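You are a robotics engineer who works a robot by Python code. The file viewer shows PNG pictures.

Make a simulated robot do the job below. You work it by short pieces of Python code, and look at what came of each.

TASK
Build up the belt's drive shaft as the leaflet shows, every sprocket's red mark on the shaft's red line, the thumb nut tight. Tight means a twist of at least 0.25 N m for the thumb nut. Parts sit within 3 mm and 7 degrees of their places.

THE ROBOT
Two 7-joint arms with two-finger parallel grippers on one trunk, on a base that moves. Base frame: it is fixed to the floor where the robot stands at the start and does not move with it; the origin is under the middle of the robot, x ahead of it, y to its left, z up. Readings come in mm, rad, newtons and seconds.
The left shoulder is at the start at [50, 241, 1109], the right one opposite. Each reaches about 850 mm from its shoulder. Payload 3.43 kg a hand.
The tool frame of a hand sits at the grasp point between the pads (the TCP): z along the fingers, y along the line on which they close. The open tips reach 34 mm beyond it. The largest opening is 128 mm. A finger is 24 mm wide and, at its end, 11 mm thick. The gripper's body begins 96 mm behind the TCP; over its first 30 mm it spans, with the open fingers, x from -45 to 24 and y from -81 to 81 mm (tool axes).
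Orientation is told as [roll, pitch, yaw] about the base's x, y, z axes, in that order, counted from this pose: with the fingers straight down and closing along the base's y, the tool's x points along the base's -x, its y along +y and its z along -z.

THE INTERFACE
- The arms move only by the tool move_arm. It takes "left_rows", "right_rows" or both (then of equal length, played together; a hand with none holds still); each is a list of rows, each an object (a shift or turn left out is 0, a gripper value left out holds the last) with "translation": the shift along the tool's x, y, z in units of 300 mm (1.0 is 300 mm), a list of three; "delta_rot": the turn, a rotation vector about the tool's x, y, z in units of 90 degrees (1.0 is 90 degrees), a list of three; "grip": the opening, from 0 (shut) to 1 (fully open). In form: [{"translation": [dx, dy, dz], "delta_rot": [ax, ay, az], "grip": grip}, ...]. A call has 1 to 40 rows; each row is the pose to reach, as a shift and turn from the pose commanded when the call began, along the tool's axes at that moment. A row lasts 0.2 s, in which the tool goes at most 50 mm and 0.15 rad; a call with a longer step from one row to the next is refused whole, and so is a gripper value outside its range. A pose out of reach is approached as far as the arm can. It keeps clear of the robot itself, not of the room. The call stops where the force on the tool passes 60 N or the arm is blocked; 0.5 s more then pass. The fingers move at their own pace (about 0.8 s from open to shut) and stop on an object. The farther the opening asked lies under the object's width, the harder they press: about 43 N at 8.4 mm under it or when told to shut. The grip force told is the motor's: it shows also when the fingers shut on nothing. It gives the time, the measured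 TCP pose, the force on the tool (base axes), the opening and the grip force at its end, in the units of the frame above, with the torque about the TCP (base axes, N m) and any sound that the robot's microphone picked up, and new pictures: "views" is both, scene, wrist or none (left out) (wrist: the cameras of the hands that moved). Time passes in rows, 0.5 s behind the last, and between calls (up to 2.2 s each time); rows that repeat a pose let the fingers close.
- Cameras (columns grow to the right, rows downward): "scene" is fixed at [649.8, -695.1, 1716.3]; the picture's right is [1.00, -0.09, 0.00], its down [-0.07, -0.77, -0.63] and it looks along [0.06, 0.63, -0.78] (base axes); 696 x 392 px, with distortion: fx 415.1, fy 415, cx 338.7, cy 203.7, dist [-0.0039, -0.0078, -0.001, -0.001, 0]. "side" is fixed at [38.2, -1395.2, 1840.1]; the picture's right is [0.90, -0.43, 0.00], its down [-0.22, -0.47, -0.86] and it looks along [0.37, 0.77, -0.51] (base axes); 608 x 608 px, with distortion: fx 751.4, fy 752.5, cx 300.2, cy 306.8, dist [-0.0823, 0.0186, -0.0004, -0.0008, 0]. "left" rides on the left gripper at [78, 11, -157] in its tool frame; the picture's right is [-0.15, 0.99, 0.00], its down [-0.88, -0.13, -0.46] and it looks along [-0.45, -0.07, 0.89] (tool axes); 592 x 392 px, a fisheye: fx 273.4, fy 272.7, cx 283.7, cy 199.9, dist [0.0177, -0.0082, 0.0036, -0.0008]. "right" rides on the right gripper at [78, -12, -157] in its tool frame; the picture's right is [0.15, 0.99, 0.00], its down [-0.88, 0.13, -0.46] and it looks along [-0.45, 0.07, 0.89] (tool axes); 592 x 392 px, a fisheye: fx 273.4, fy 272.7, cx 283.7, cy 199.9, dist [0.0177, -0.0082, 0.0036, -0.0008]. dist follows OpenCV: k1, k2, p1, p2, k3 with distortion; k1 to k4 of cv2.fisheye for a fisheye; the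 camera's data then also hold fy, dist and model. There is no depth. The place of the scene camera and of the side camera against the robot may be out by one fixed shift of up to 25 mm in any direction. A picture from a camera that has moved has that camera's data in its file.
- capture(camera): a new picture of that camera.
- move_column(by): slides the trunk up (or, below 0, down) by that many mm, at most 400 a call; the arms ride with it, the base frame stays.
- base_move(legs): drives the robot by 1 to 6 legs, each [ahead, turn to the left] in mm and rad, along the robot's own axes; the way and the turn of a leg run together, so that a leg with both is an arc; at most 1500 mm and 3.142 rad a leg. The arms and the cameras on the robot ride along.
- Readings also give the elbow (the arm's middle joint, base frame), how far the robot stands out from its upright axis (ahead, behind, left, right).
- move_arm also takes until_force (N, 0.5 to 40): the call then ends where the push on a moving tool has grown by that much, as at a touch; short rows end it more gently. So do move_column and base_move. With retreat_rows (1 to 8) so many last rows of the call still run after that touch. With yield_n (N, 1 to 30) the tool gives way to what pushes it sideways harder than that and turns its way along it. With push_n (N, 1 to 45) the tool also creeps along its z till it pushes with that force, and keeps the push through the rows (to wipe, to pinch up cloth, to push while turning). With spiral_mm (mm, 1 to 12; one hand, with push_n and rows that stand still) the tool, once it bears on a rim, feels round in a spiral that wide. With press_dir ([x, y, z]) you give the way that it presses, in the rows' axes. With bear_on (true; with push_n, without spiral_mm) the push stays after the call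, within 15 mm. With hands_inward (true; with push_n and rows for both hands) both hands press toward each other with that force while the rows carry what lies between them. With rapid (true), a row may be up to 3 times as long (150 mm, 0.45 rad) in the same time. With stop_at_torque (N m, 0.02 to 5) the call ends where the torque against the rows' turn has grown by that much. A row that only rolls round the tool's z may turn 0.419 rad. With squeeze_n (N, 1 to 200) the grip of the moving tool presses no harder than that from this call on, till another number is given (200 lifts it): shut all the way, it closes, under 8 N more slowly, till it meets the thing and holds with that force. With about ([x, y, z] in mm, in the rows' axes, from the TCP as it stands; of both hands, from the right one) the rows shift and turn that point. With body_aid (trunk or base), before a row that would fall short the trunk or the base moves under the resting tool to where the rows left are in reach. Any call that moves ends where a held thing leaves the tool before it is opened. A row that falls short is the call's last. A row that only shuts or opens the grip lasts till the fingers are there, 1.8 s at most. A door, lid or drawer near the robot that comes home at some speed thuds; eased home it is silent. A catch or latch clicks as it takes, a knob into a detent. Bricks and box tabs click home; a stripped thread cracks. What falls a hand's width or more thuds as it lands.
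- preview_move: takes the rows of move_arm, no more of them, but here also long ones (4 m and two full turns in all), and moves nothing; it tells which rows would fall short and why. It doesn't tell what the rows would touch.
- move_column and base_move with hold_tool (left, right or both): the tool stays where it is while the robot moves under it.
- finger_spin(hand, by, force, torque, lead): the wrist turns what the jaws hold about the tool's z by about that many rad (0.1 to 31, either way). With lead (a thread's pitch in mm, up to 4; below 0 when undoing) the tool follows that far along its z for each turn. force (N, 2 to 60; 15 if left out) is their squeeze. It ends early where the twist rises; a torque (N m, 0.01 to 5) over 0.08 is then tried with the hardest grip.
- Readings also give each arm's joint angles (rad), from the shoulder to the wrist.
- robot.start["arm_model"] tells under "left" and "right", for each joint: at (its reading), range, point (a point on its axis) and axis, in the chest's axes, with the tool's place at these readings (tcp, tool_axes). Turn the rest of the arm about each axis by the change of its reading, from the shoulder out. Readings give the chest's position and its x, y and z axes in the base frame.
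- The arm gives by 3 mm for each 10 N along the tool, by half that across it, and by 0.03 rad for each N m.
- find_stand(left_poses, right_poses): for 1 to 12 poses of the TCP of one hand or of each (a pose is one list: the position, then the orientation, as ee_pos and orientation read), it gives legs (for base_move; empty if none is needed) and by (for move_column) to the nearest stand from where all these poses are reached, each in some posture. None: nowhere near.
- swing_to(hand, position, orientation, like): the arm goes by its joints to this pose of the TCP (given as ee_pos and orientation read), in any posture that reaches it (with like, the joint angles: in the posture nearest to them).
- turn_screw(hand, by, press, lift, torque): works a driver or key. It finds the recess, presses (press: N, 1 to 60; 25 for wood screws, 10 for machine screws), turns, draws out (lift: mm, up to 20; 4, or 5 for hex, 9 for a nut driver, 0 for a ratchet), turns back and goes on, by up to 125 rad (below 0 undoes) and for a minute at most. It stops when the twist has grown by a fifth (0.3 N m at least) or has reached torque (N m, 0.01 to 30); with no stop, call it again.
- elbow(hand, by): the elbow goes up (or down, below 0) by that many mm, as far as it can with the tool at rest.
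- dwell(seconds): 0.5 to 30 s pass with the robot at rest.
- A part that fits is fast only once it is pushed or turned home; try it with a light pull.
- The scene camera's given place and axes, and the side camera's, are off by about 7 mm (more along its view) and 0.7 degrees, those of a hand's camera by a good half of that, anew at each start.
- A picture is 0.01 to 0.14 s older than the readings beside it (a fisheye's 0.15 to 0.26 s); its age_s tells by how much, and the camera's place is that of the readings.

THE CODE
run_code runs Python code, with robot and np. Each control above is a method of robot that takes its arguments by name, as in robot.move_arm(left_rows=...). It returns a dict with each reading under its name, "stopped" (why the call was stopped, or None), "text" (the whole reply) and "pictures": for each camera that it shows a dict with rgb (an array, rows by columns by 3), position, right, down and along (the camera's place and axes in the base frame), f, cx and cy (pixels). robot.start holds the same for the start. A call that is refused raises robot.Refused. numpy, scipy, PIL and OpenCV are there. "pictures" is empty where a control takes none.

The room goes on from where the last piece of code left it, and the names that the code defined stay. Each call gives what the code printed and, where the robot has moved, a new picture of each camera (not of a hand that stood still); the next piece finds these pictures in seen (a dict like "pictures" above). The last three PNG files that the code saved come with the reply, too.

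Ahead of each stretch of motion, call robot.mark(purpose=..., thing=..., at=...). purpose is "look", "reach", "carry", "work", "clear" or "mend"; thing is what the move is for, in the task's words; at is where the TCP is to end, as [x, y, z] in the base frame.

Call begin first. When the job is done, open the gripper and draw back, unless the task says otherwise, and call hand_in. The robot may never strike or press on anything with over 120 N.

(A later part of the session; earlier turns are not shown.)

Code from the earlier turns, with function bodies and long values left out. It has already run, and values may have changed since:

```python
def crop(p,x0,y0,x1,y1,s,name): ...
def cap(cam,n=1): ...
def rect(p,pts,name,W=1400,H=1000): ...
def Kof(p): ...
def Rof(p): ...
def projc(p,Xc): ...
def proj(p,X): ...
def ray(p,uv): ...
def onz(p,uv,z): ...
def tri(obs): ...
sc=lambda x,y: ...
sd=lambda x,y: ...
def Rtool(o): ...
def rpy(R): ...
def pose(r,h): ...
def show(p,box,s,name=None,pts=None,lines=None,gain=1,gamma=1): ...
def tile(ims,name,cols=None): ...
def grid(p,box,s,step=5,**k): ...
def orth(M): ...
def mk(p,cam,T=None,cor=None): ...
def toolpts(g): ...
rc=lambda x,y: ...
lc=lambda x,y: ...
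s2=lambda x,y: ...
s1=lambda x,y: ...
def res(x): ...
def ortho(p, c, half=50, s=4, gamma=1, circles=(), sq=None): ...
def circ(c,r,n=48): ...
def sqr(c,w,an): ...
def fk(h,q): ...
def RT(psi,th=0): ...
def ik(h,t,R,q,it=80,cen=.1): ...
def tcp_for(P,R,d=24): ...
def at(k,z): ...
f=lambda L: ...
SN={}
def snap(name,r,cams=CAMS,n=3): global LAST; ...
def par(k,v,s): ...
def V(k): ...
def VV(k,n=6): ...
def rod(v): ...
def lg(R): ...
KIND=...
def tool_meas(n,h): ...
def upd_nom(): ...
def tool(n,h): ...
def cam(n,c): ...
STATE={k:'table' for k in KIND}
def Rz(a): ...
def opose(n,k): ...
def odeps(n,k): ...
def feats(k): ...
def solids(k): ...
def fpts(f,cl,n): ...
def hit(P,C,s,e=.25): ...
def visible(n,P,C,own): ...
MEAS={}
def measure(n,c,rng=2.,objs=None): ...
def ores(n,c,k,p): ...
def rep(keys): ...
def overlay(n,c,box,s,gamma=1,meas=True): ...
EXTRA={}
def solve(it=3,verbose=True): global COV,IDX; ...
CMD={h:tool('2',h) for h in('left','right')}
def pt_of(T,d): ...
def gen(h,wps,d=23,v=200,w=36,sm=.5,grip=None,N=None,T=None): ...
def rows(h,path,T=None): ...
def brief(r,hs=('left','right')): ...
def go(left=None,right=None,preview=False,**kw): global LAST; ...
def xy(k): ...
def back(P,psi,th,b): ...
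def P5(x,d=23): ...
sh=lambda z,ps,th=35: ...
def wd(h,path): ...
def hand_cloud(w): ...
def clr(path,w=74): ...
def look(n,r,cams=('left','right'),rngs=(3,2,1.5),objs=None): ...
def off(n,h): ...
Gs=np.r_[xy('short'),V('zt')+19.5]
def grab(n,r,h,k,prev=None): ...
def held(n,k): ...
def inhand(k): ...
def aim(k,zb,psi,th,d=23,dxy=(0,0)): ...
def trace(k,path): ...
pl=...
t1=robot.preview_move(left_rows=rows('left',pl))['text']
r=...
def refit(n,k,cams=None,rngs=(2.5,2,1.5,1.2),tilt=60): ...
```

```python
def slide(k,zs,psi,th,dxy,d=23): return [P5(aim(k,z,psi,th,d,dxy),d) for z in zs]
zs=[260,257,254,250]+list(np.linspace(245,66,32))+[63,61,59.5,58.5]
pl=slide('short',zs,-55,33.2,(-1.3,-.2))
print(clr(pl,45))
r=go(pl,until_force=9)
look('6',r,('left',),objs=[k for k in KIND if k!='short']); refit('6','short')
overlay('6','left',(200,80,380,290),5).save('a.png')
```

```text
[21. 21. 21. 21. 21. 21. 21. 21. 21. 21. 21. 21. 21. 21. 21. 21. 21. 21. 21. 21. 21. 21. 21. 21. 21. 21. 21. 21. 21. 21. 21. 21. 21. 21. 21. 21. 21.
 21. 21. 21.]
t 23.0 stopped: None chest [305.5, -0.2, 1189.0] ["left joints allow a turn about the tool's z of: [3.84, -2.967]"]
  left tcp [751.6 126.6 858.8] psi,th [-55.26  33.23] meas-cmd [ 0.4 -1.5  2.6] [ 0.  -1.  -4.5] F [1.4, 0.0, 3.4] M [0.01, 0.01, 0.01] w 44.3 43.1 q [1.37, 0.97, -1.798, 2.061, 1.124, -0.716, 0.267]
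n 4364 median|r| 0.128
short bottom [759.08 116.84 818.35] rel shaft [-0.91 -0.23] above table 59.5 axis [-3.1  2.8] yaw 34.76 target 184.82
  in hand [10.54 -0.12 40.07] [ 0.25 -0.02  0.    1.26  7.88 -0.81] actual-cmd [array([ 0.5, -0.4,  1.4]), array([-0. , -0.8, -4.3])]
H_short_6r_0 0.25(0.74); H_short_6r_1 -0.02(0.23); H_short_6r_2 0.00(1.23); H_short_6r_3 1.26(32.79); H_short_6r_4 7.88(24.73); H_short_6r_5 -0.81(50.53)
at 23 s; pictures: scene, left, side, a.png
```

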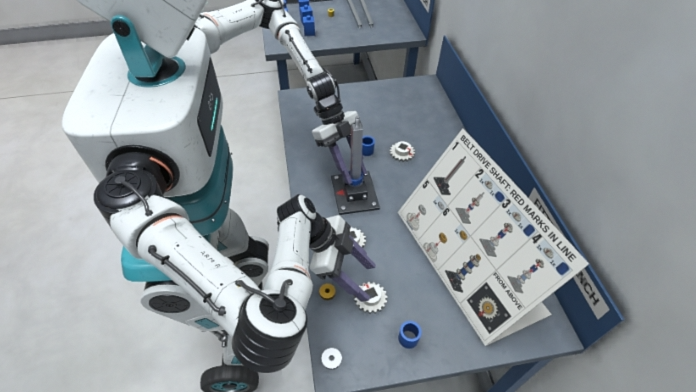

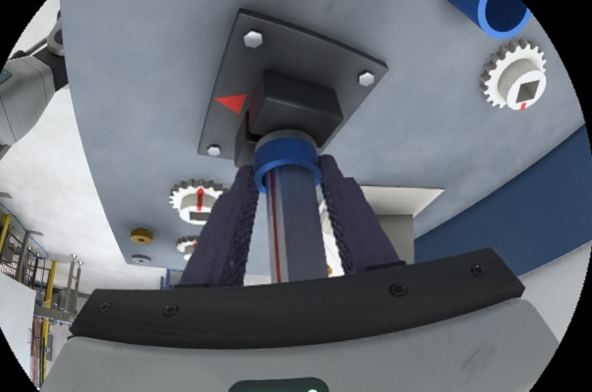

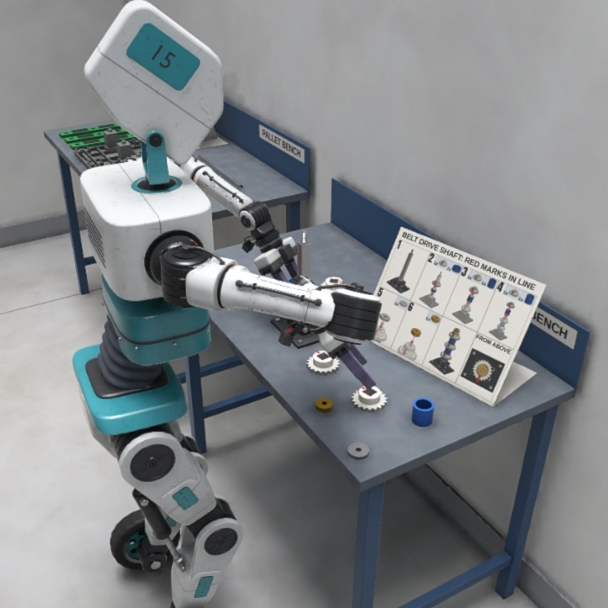

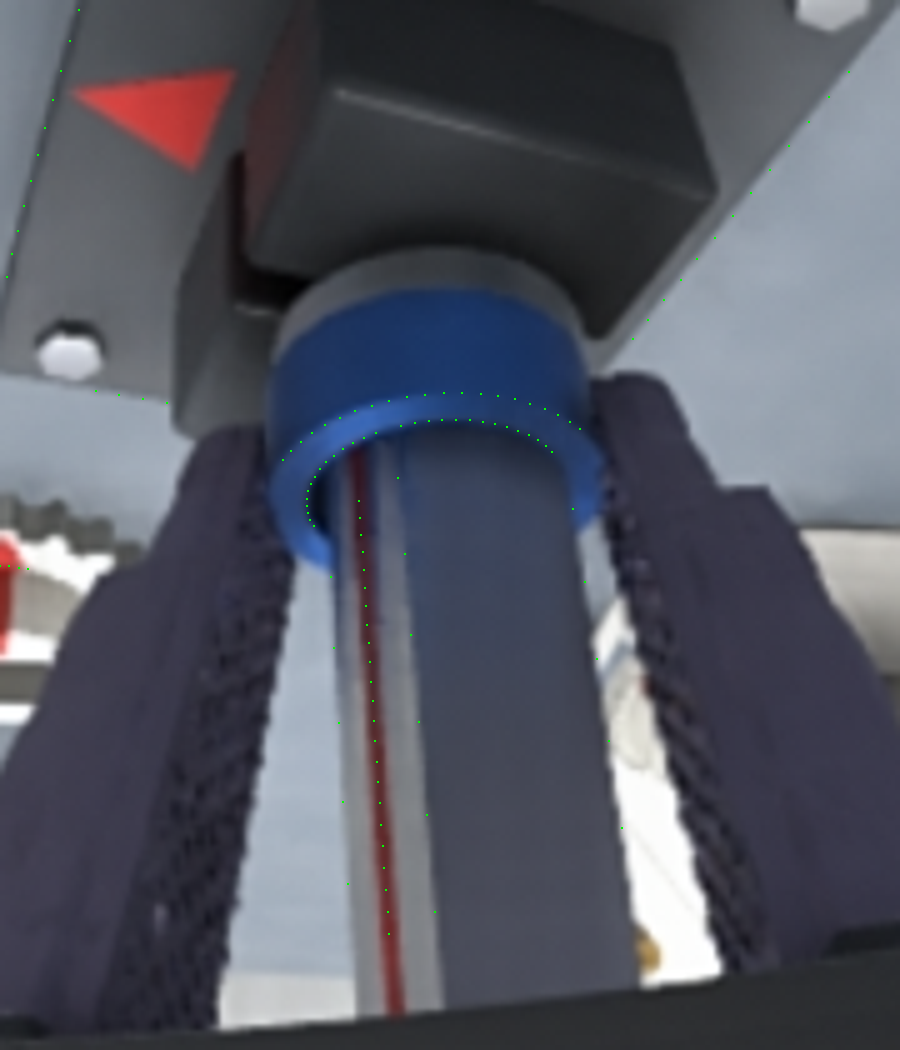

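```python
def place(k,z):
    key=f'ON_{k}_'
    for i,(v,s) in enumerate([(0,.5),(0,.5),(z,2),(0,2)]): par(f'{key}{i}',v,s)
    STATE[k]=('on',key)
def hold(h,g,n=1): return [(CMD[h][0],CMD[h][1],g)]*n
Gl=np.r_[xy('longL'),V('zt')+28]
Gb=np.r_[xy('sprB'),V('zt')+30.3]
c=pt_of(CMD['left'],23)
pl=gen('left',[[c[0]-24,c[1]+42,c[2]+35,-54,34],list(Gl+[-14,8,62])+[-40,35]],v=[130,170],grip=72)
pr=gen('right',[list(Gb-[.4,.2,0])+[-16,37]],v=100,N=len(pl))
pr+=[(pr[-1][0],pr[-1][1],None),(pr[-1][0],pr[-1][1],30),(pr[-1][0],pr[-1][1],30)]
print(clr(pl,72),wd('left',pl))
robot.mark(purpose='clear',thing='short spacer',at=list(pl[3][0]))
r=go(hold('left',72)); place('short',60)
robot.mark(purpose='reach',thing='first sprocket',at=list(pr[-1][0]))
r=go(pl,pr)
grab('7',r,'right','sprB')
for rng in(2,1.5): measure('7','left',rng); solve()
held('7','sprB')
overlay('7','right',(190,90,360,240),6).save('a.png')
```

```text
[ 30.  35.  36.  40.  50.  65.  89. 114. 131. 137.] [346. 337. 325. 322. 330. 344. 360. 376. 386. 390.]
t 23.8 stopped: None chest [305.7, -0.2, 1188.8] ['left_mean force: [0.04, 0.4, 1.15]', 'right_mean force: [-0.09, 0.0, 0.11]', "left joints allow a turn about the tool's z of: [3.84, -2.967]"]
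  left tcp [751.4 127.9 856.1] psi,th [-55.14  33.23] meas-cmd [ 0.2 -0.2 -0.1] [ 0.  -1.  -2.5] F [0.2, 0.1, 0.1] M [0.02, -0.01, 0.03] w 72.5 0.0 q [1.367, 0.969, -1.799, 2.058, 1.121, -0.712, 0.267]
t 27.2 stopped: None chest [306.2, -0.6, 1187.4] ['left_mean force: [0.13, -0.18, 0.09]', 'right_mean force: [0.08, 0.21, 0.07]', "left joints allow a turn about the tool's z of: [2.793, -3.142]", "right joints allow a turn about the tool's z of: [4.538, -2.269]"]
  left tcp [795.1 309.4 866.5] psi,th [-39.92  34.78] meas-cmd [ 1.8  0.4 -1.2] [5.  0.8 1.4] F [0.1, 0.2, 0.1] M [0.0, 0.01, -0.01] w 72.5 0.1 q [1.403, 1.323, -1.794, 1.892, 1.491, -0.618, -0.154]
  right tcp [ 750.4 -223.3  808.5] psi,th [-16.18  36.84] meas-cmd [0.  0.7 1. ] [ 1.5  2.4 -3.1] F [0.7, 0.6, 0.5] M [-0.02, 0.03, 0.01] w 48.3 43.3 q [1.391, 0.787, -2.1, 2.147, -2.721, 1.339, -1.117]
n 4663 median|r| 0.128
sprB bottom [ 764.09 -227.49  758.89] rel shaft [   4.1  -344.58] above table 0.0 axis [-0.5 -1.6] yaw 109.44 target 184.83
  in hand [18.21 -0.23 47.54] [ 0.19 -0.23 -0.07 -4.58 -0.01 -3.33] actual-cmd [array([0.3, 0.5, 0.3]), array([ 1.7,  1.6, -4.6])]
n 4989 median|r| 0.130
n 4996 median|r| 0.128
sprB bottom [ 764.53 -227.65  758.58] rel shaft [   4.47 -344.82] above table -0.1 axis [-1.9 -1.1] yaw 109.44 target 184.84
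  in hand [18.05 -0.23 47.88] [ 0.03 -0.23  0.27 -4.55 -1.43 -3.36] actual-cmd [array([0.5, 0.5, 0.2]), array([ 1.7,  1.7, -4.6])]
at 27 s; pictures: scene, right, left, side, a.png
```

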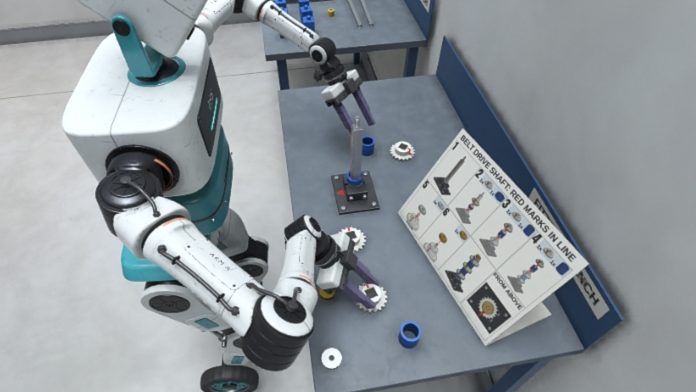

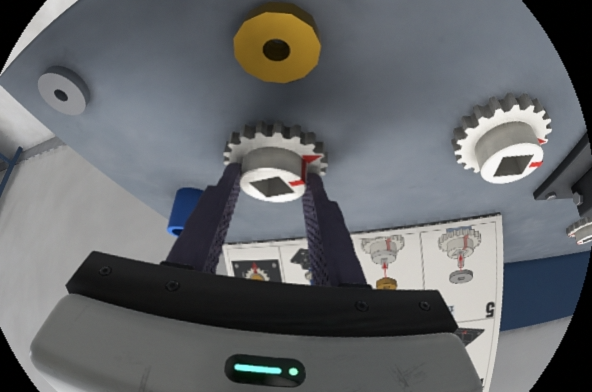

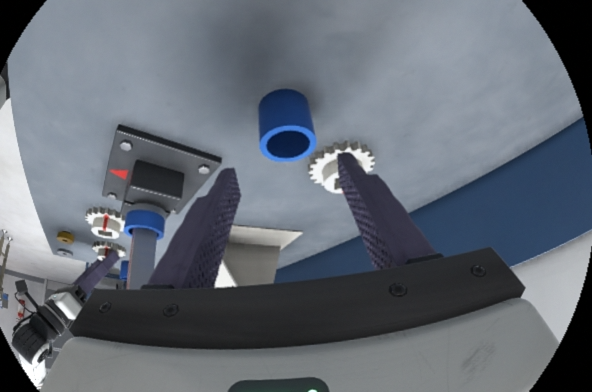

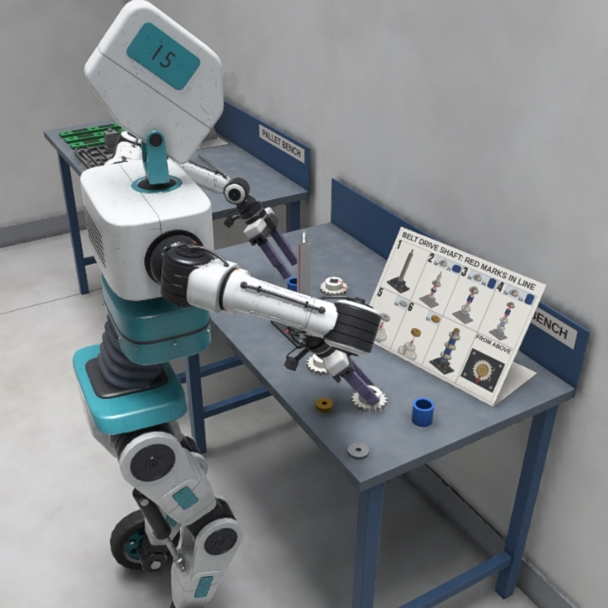

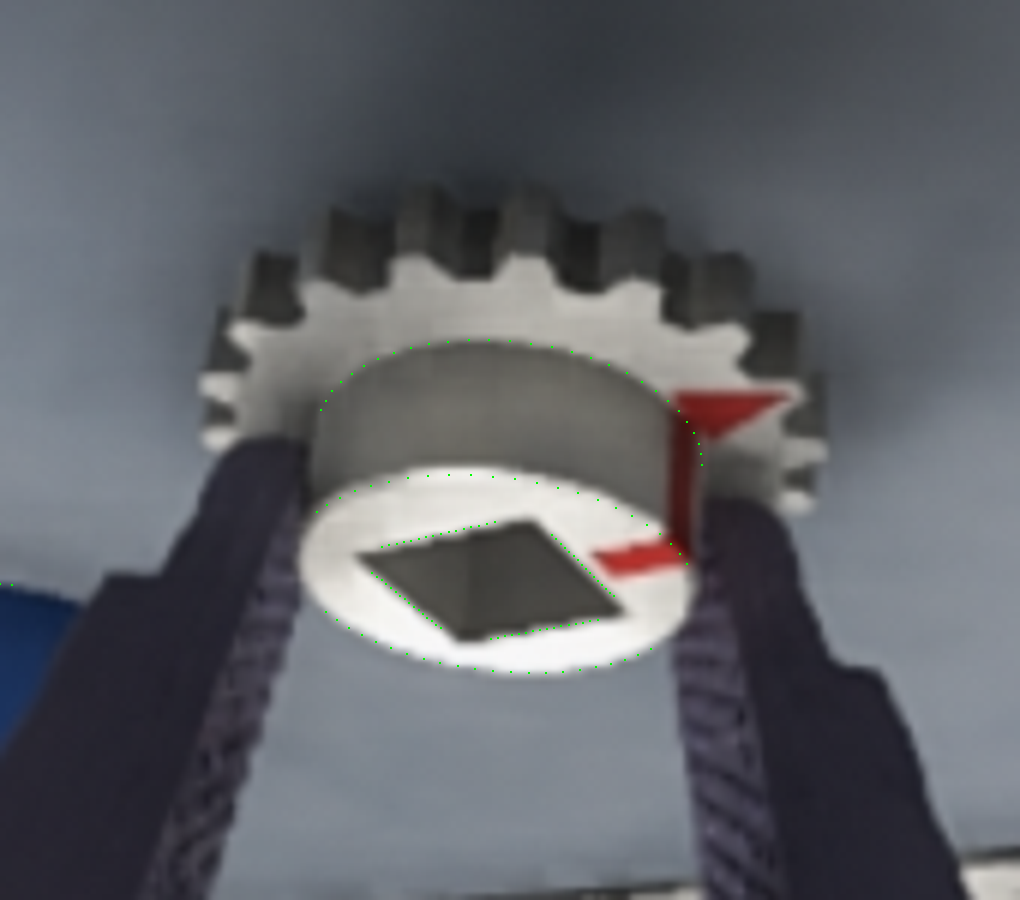

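```python
def level(k,yaw=True,psi=None):
    # hand heading and tilt that put the held part upright, its mark on the red line
    Rr=inhand(k)[1]; R=Rz(V('shaft_a')+180)@Rr.T; a=pt_of((np.zeros(3),R),0); return a[3],a[4]
ps,th=level('sprB'); print(ps,th)
pr=gen('right',[list(Gb+[0,18,65])+[-12,37],aim('sprB',314,ps-12,th,dxy=(0,-85)),aim('sprB',314,ps,th),aim('sprB',266,ps,th,dxy=(-.4,-.4))],v=[170,220,130,80])
print(trace('sprB',pr),wd('right',pr),clr(pr,48))
t1=robot.preview_move(right_rows=rows('right',pr))['text'];print(t1)
if 'every row' in t1:
    robot.mark(purpose='carry',thing='first sprocket',at=list(P5(aim('sprB',78,ps,th))[0]))
    r=go(None,pr); look('8',r,('right',),objs=[k for k in KIND if k!='sprB']); held('8','sprB'); refit('8','sprB',('right','scene','side'));  print(level('sprB'),VV('T_8_right'))
    tile([overlay(n,'right',(205,100,345,220),5.5) for n in '78'],'a.png')
    tile([overlay('8','scene',(320,90,400,170),8),overlay('8','side',(265,200,345,280),8)],'b.png')
```

```text
59.137060692998055 36.79741306657837
[(343, -278), (337, -259), (324, -229), (303, -197), (275, -167), (245, -137), (216, -106), (187, -76), (157, -46), (128, -16), (99, 10), (71, 24), (45, 28), (20, 27), (5, 20), (0, 8), (0, -6), (0, -16), (0, -19)] [322. 311. 296. 282. 274. 272. 276. 285. 301. 321. 345. 366. 383. 399. 407. 408. 404. 402. 401.] [248. 245. 236. 220. 197. 176. 162. 146. 117.  90.  74.  67.  58.  49.  42.  33.  25.  24.  24.]
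every row is in reach
t 31.5 stopped: None chest [305.5, -0.6, 1186.8] ["right joints allow a turn about the tool's z of: [5.585, -0.349]"]
  right tcp [ 751.   104.8 1074.2] psi,th [58.98 36.73] meas-cmd [-1.2  0.1  0.3] [ 0.6  3.4 -2.7] F [-0.1, 0.0, 0.2] M [-0.02, 0.04, 0.0] w 48.3 43.1 q [1.85, 0.309, -1.621, 1.843, -1.649, 0.981, -2.534]
n 5187 median|r| 0.129
sprB bottom [ 758.8   116.87 1023.9 ] rel shaft [-1.17 -0.48] above table 265.1 axis [ 4.4 -1.1] yaw 184.72 target 184.82
  in hand [18.13 -0.22 47.73] [ 0.11 -0.22  0.12 -4.52 -1.85 -3.39] actual-cmd [array([-0.6,  0.2, -0.9]), array([ 0.5,  4.2, -2.1])]
sprB bottom [ 758.54  116.43 1023.91] rel shaft [-1.44 -0.92] above table 265.1 axis [7.1 6.4] yaw 184.24 target 184.84
  in hand [18.48 -0.21 47.3 ] [ 0.35  0.01 -0.43  6.22  7.91  5.77] actual-cmd [array([-0.6,  0.2, -1. ]), array([ 0.5,  4.2, -2.1])]
H_sprB_8r_0 0.35(0.45); H_sprB_8r_1 0.01(0.19); H_sprB_8r_2 -0.43(0.81); H_sprB_8r_3 6.22(15.87); H_sprB_8r_4 7.91(7.22); H_sprB_8r_5 5.77(19.96)
(np.float64(59.61920529575217), np.float64(37.226197328262835)) [-0.057 -0.335 -0.206  0.074  0.141  0.487]
at 31 s; pictures: scene, right, side, a.png, b.png
```

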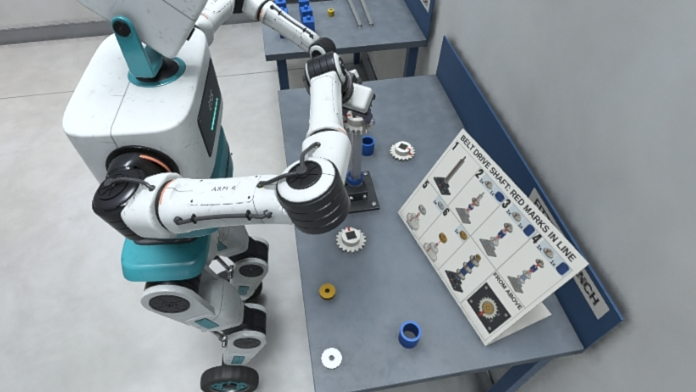

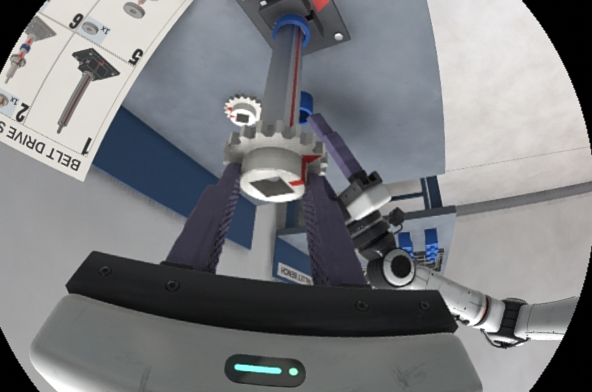

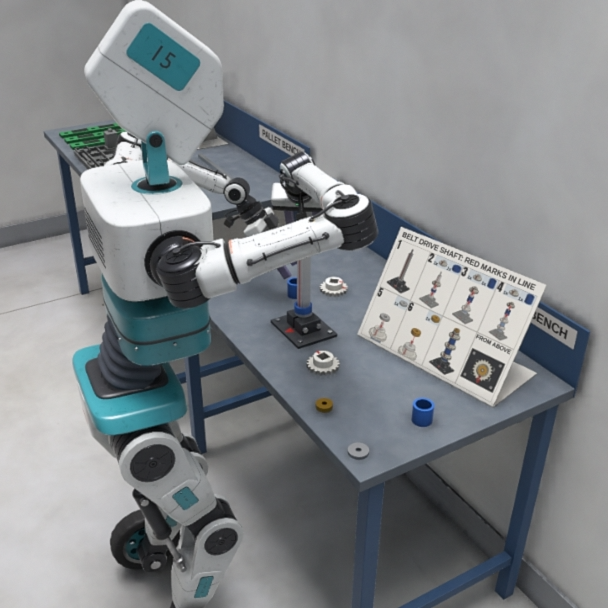

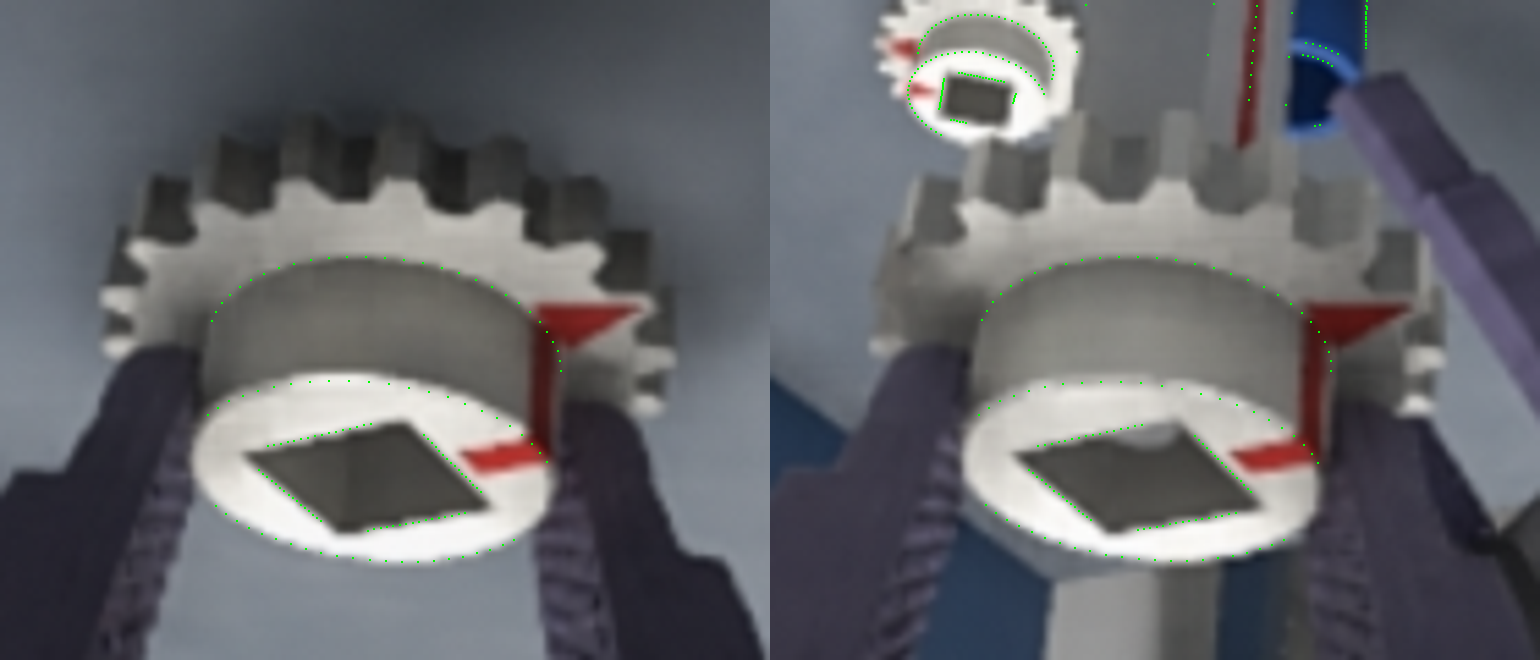

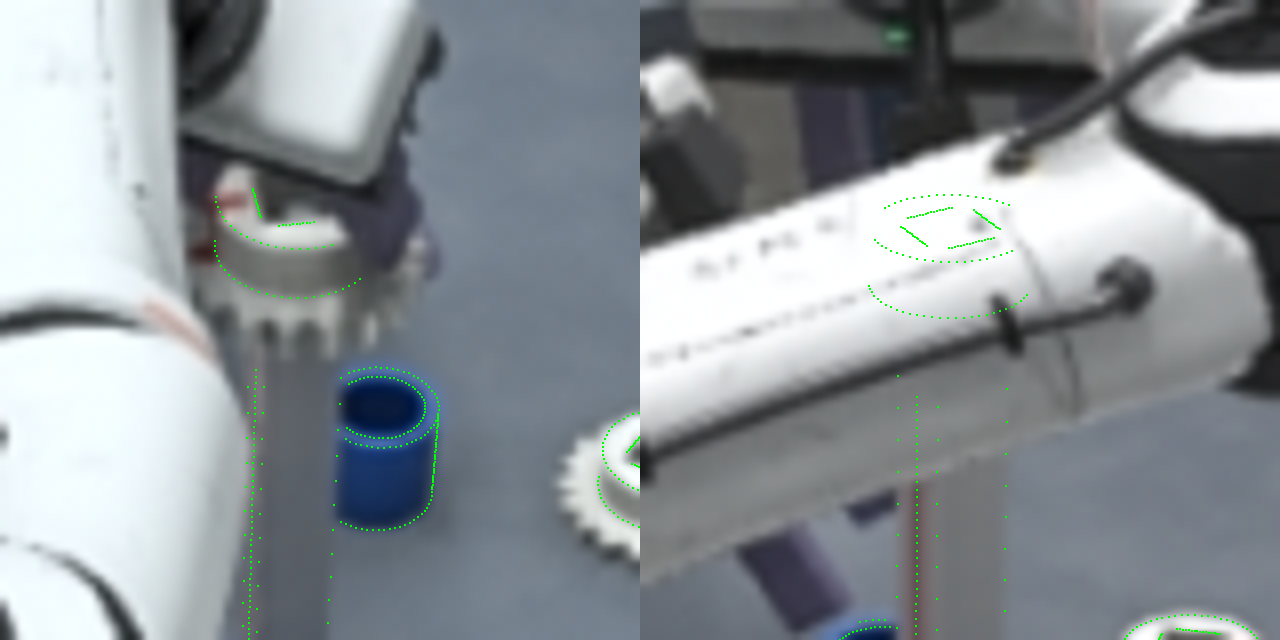

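```python
MEAS.pop(('8','side'));MEAS.pop(('8','scene'))
STATE['sprB']=SN['7']['st']['sprB']; SN['8']['st']['sprB']=STATE['sprB']; measure('8','right',1.5); solve(); held('8','sprB')
zs=[263,259,255,251]+list(np.linspace(246,84,32))+[81,79,77.5,76.3]
pr=slide('sprB',zs,59.35,36.9,(.6,-.1))
r=go(None,pr,until_force=10)
look('9',r,('right','left')); held('9','sprB')
tile([overlay('9','right',(195,80,355,290),4.5),overlay('9','left',(80,130,240,300),4.5)],'a.png')
```

```text
n 5252 median|r| 0.130
sprB bottom [ 758.68  116.68 1023.96] rel shaft [-1.29 -0.67] above table 265.1 axis [5.2 1.4] yaw 184.54 target 184.82
  in hand [18.27 -0.21 47.55] [ 0.25 -0.21 -0.06 -2.15  0.64 -1.16] actual-cmd [array([-0.6,  0.2, -0.9]), array([ 0.5,  4.2, -2.1])]
t 39.9 stopped: None chest [305.9, -0.2, 1187.4] ["right joints allow a turn about the tool's z of: [6.283, -1.92]"]
  right tcp [754.4 105.4 885.9] psi,th [59.47 36.73] meas-cmd [1.1 0.  1.8] [-2.6  1.5  2.1] F [-0.5, -0.4, 2.2] M [0.05, 0.02, 0.03] w 48.3 43.1 q [1.511, 0.262, -1.871, 1.798, -2.159, 0.757, -2.361]
n 5562 median|r| 0.133
sprB bottom [761.04 118.15 836.71] rel shaft [1.   0.86] above table 78.1 axis [-2.2 -3.3] yaw 185.04 target 184.84
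  in hand [18.2  -0.23 47.54] [ 0.18 -0.23 -0.07 -3.33 -4.66 -2.77] actual-cmd [array([0.5, 0.9, 1.5]), array([-1. ,  0.4,  1. ])]
at 40 s; pictures: scene, right, side, a.png
```

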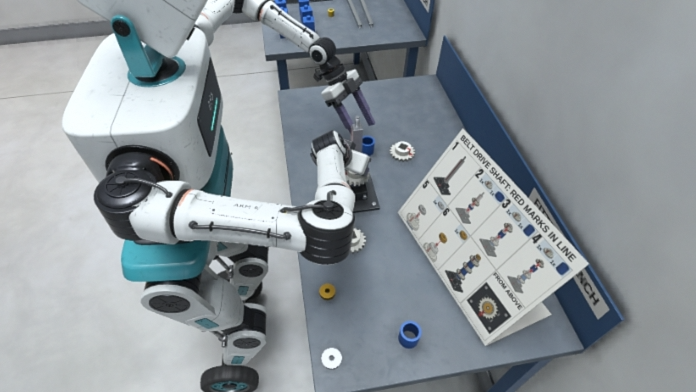

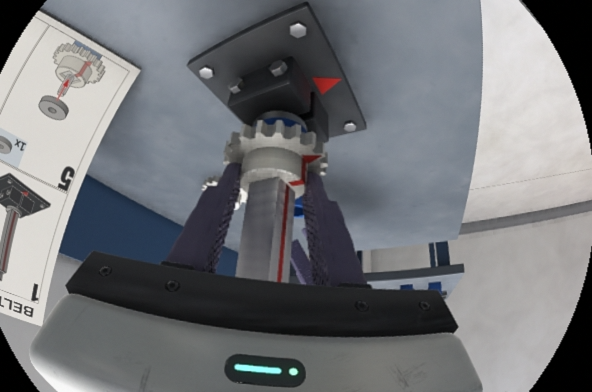

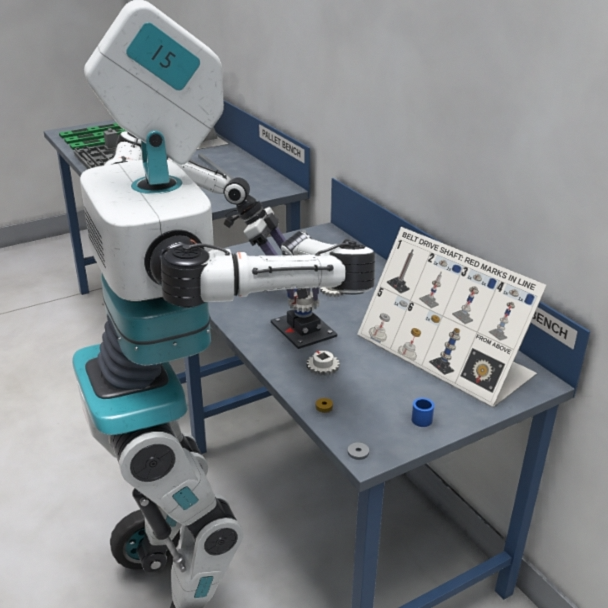

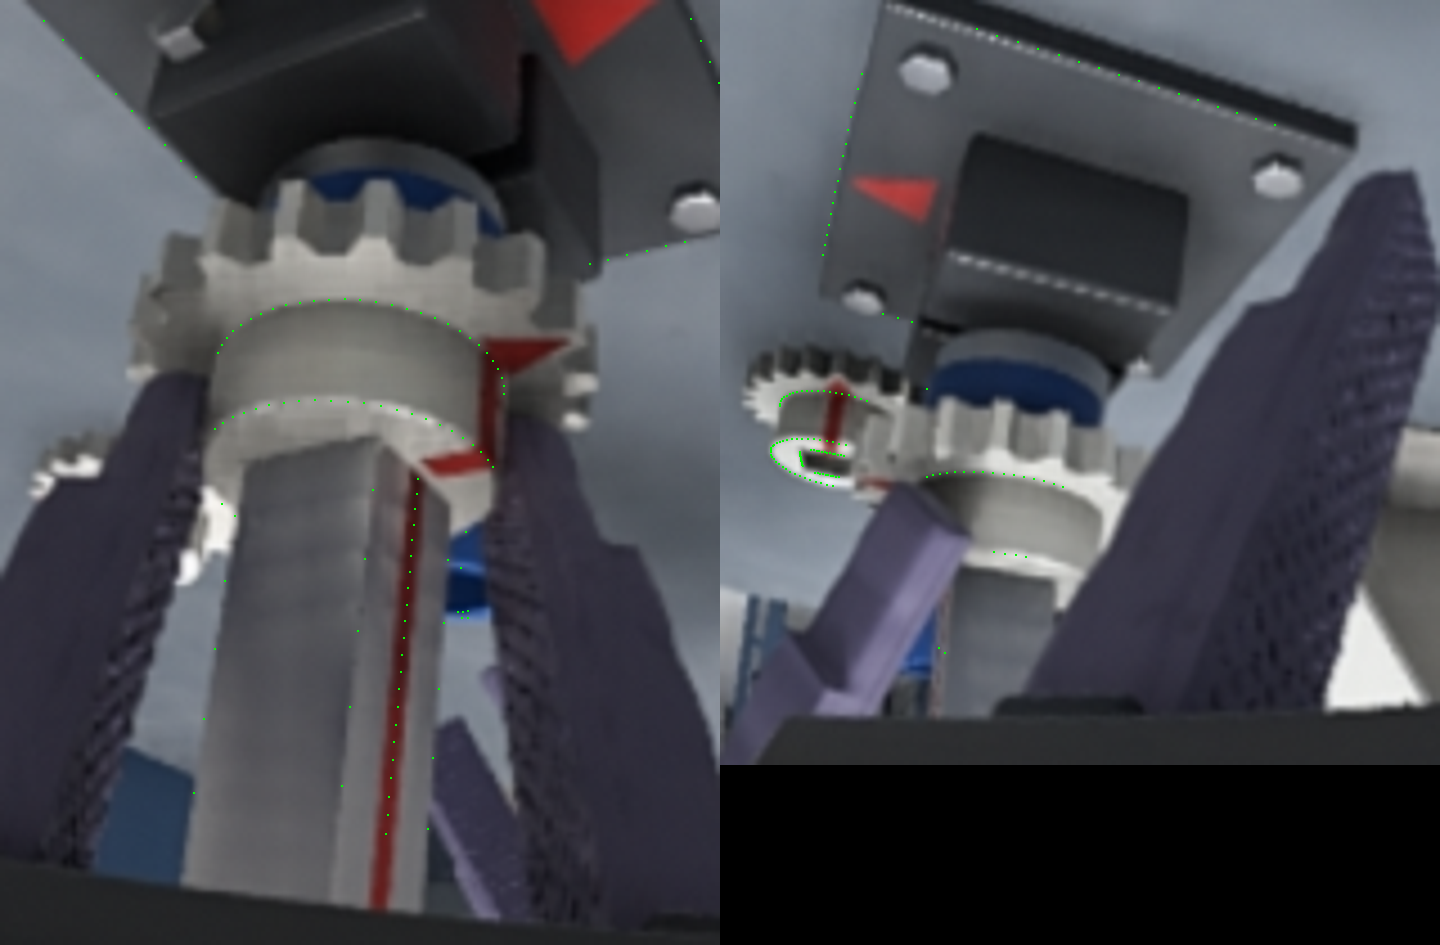

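```python
from scipy.spatial import cKDTree
def gap(a,b,wa=72,wb=72):
    return round(cKDTree(a[0]+hand_cloud(wa)@a[1].T).query(b[0]+hand_cloud(wb)@b[1].T)[0].min())
Gl=np.r_[xy('longL'),V('zt')+28]; Ga=np.r_[xy('sprA'),V('zt')+30.3]
c=pt_of(CMD['right'],23)
pr=gen('right',[[c[0]-25,c[1]-50,c[2]+14,55,37],list(Ga+[-10,0,45])+[-22,37]],v=[120,170],w=38,grip=74)
pl=gen('left',[list(Gl-[1.3,.3,0])+[-40,35]],d=19,v=100,N=len(pr)-3)
pl+=[(pl[-1][0],pl[-1][1],None),(pl[-1][0],pl[-1][1],30),(pl[-1][0],pl[-1][1],30)]
print(clr(pr,74),wd('right',pr),[gap(pr[-1],P5(sh(z,-60),19)) for z in(895,950,1080)])
t1=robot.preview_move(left_rows=rows('left',pl),right_rows=rows('right',pr))['text'];print(t1)
if 'every row' in t1:
    robot.mark(purpose='clear',thing='first sprocket',at=list(pr[3][0]))
    r=go(None,hold('right',74)); place('sprB',78)
    robot.mark(purpose='reach',thing='first long spacer',at=list(pl[-1][0]))
    r=go(pl,pr)
    grab('10',r,'left','longL')
    for rng in(2.5,1.5): measure('10','right',rng); solve()
    held('10','longL')
    overlay('10','left',(200,90,370,240),6).save('a.png')
```

```text
[36. 35. 37. 44. 49. 52. 54. 57. 63. 71. 81. 87. 87. 89. 92. 93.] [407. 395. 376. 357. 344. 335. 329. 326. 326. 328. 332. 338. 346. 354. 359. 361.] [47, 42, 71]
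every row is in reach
t 40.7 stopped: None chest [306.1, -0.1, 1187.4] ['left_mean force: [-0.22, -0.05, 0.04]', 'right_mean force: [-0.49, -0.06, 1.06]', "right joints allow a turn about the tool's z of: [6.283, -1.92]"]
  right tcp [754.  105.2 885.2] psi,th [59.45 37.01] meas-cmd [ 0.7 -0.2  1.1] [ 2.1 -0.3  1.7] F [0.2, 1.1, -0.3] M [0.0, -0.05, 0.01] w 74.4 0.0 q [1.508, 0.264, -1.873, 1.798, -2.162, 0.756, -2.36]
t 44.5 stopped: None chest [306.1, -0.5, 1185.7] ["left joints allow a turn about the tool's z of: [2.793, -3.142]", "right joints allow a turn about the tool's z of: [4.189, -2.618]"]
  left tcp [809.7 299.5 802.6] psi,th [-39.85  34.66] meas-cmd [1.4 0.  0.4] [7.5 1.3 2.6] F [0.6, 0.9, -0.4] M [-0.04, 0.0, 0.0] w 45.8 43.2 q [1.302, 1.187, -1.859, 1.742, 1.443, -0.461, -0.138]
  right tcp [710.3 -48.3 852.9] psi,th [-21.92  37.01] meas-cmd [1.3 1.3 0.6] [-0.8  0.1  1.4] F [-0.7, 0.4, -0.5] M [0.02, -0.04, -0.03] w 74.4 0.0 q [1.375, 0.171, -1.909, 2.011, -2.388, 1.772, -0.829]
n 5730 median|r| 0.131
longL bottom [817.39 293.12 759.39] rel shaft [ 57.32 175.85] above table 0.7 axis [-3.6 -0.7] yaw 359.97 target 184.85
  in hand [15.46 -0.01 41.34] [-0.16 -0.01 -0.64 -2.84 -2.12  1.96] actual-cmd [array([ 0.7,  0.5, -0. ]), array([6.2, 1. , 2.1])]
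n 6063 median|r| 0.133
n 6061 median|r| 0.132
longL bottom [817.39 292.97 759.08] rel shaft [ 57.28 175.63] above table 0.5 axis [-3.5 -0.6] yaw 359.98 target 184.89
  in hand [15.45 -0.02 41.44] [-0.17 -0.02 -0.55 -2.88 -2.01  1.99] actual-cmd [array([ 0.6,  0.4, -0.3]), array([5.9, 1.1, 2.2])]
at 45 s; pictures: scene, right, left, side, a.png
```

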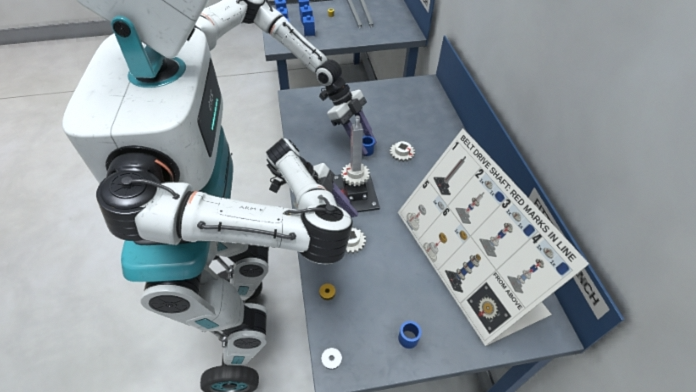

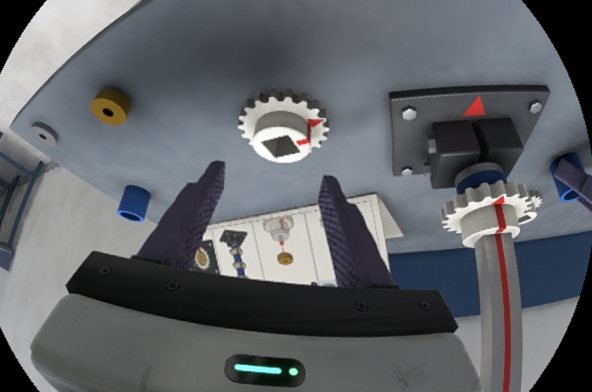

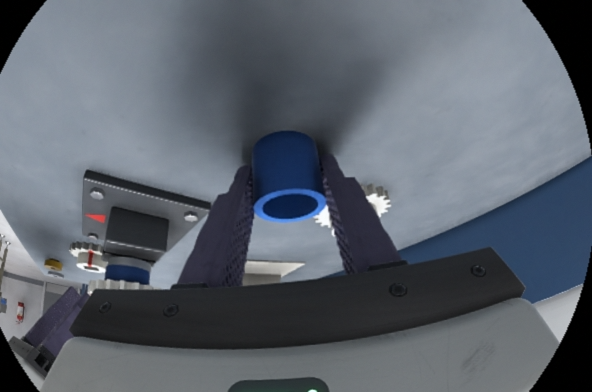

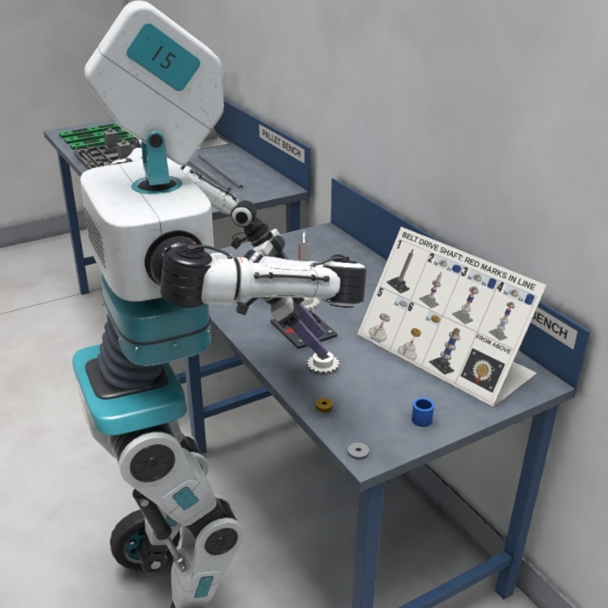

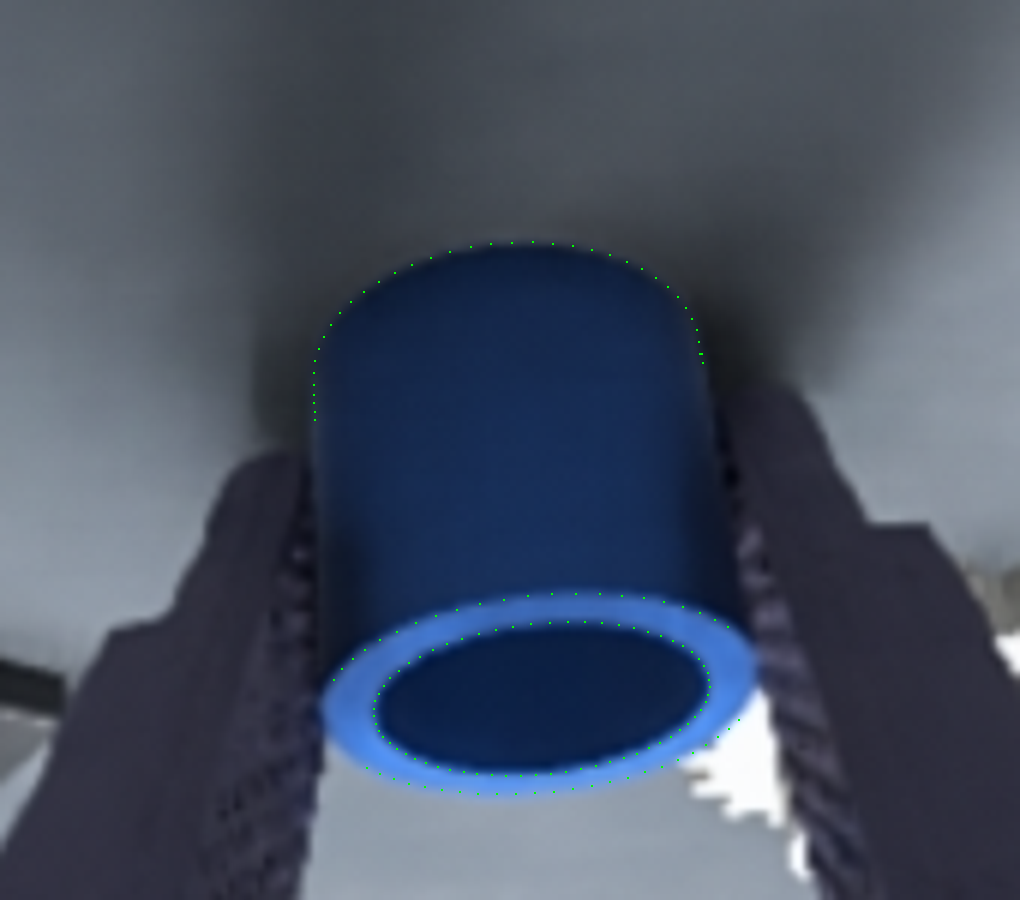

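```python
Ga=np.r_[xy('sprA'),V('zt')+30.3]
pl=gen('left',[list(Gl+[-4,-10,65])+[-43,35],aim('longL',312,-64,34.7,19,(20,58)),aim('longL',312,-68,34.7,19),aim('longL',264,-68,34.7,19,(-1,-.2))],d=19,v=[170,220,120,80])
pr=gen('right',[list(Ga-[.6,.7,0])+[-22,37]],v=70)
pr+=[(pr[-1][0],pr[-1][1],None),(pr[-1][0],pr[-1][1],None),(pr[-1][0],pr[-1][1],30)]
print(trace('longL',pl),wd('left',pl),clr(pl,46))
t1=robot.preview_move(left_rows=rows('left',pl+slide('longL',[200,108],-68,34.7,(0,0))))['text'];print(t1)
if 'every row' in t1:
    robot.mark(purpose='carry',thing='first long spacer',at=list(P5(aim('longL',108,-68,34.7))[0]))
    r=go(pl,pr); grab('11',r,'right','sprA')
    for rng in(2.5,1.5): measure('11','left',rng); solve()
    held('11','longL'); held('11','sprA')
    tile([overlay(n,'left',(225,110,355,240),5.5) for n in('10','11')],'a.png')
    overlay('11','right',(205,100,345,220),5.5).save('b.png')
```

```text
[(182, -278), (180, -260), (173, -230), (161, -194), (145, -157), (127, -119), (110, -81), (93, -43), (75, -7), (56, 16), (34, 25), (14, 24), (3, 16), (0, 3), (0, -10), (0, -18), (1, -21)] [420. 413. 401. 389. 379. 372. 369. 371. 377. 380. 378. 373. 368. 363. 359. 357. 357.] [130. 129. 125. 118. 104.  87.  70.  54.  40.  43.  43.  37.  33.  26.  22.  22.  22.]
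every row is in reach
t 48.2 stopped: None chest [305.4, 0.4, 1188.3] ["left joints allow a turn about the tool's z of: [2.793, -3.665]", "right joints allow a turn about the tool's z of: [4.189, -2.618]"]
  left tcp [ 756.4  126.7 1066.8] psi,th [-68.14  34.55] meas-cmd [ 1.4 -0.5  1.3] [ 3.4 -1.3 -2.5] F [0.8, -0.5, -0.8] M [-0.01, -0.03, 0.0] w 45.8 42.9 q [1.77, 1.018, -1.566, 2.025, 1.852, -1.084, -0.195]
  right tcp [718.5 -51.  806.4] psi,th [-21.92  37.01] meas-cmd [-0.  -0.8 -0.9] [-0.8  0.1  1.4] F [0.4, 0.3, 0.6] M [0.08, -0.02, -0.03] w 48.6 42.9 q [1.353, 0.136, -2.033, 1.902, -2.436, 1.644, -0.789]
n 6316 median|r| 0.133
sprA bottom [730.82 -55.77 758.97] rel shaft [ -29.29 -173.1 ] above table 0.5 axis [2.5 0.4] yaw 101.35 target 184.91
  in hand [18.1  -0.28 45.75] [ 0.94 -0.28  0.2   3.88  2.05  4.08] actual-cmd [array([ 0.3, -0.3, -0.9]), array([-2. , -0.1, -0.3])]
n 6509 median|r| 0.133
n 6511 median|r| 0.132
longL bottom [ 760.56  117.58 1024.14] rel shaft [0.51 0.29] above table 265.6 axis [-1.   1.1] yaw 331.73 target 184.90
  in hand [15.42 -0.06 41.49] [-0.19 -0.06 -0.49 -2.56 -2.13  1.77] actual-cmd [array([1.4, 0.5, 1.6]), array([ 1.2, -1.7, -2.2])]
sprA bottom [731.04 -55.91 758.83] rel shaft [ -29.01 -173.19] above table 0.3 axis [1.2 0.9] yaw 101.42 target 184.90
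  in hand [18.   -0.28 46.03] [ 0.83 -0.28  0.49  3.12  0.68  3.01] actual-cmd [array([ 0.2, -0.3, -0.9]), array([-2. , -0.1, -0.2])]
at 48 s; pictures: scene, right, left, side, a.png, b.png
```

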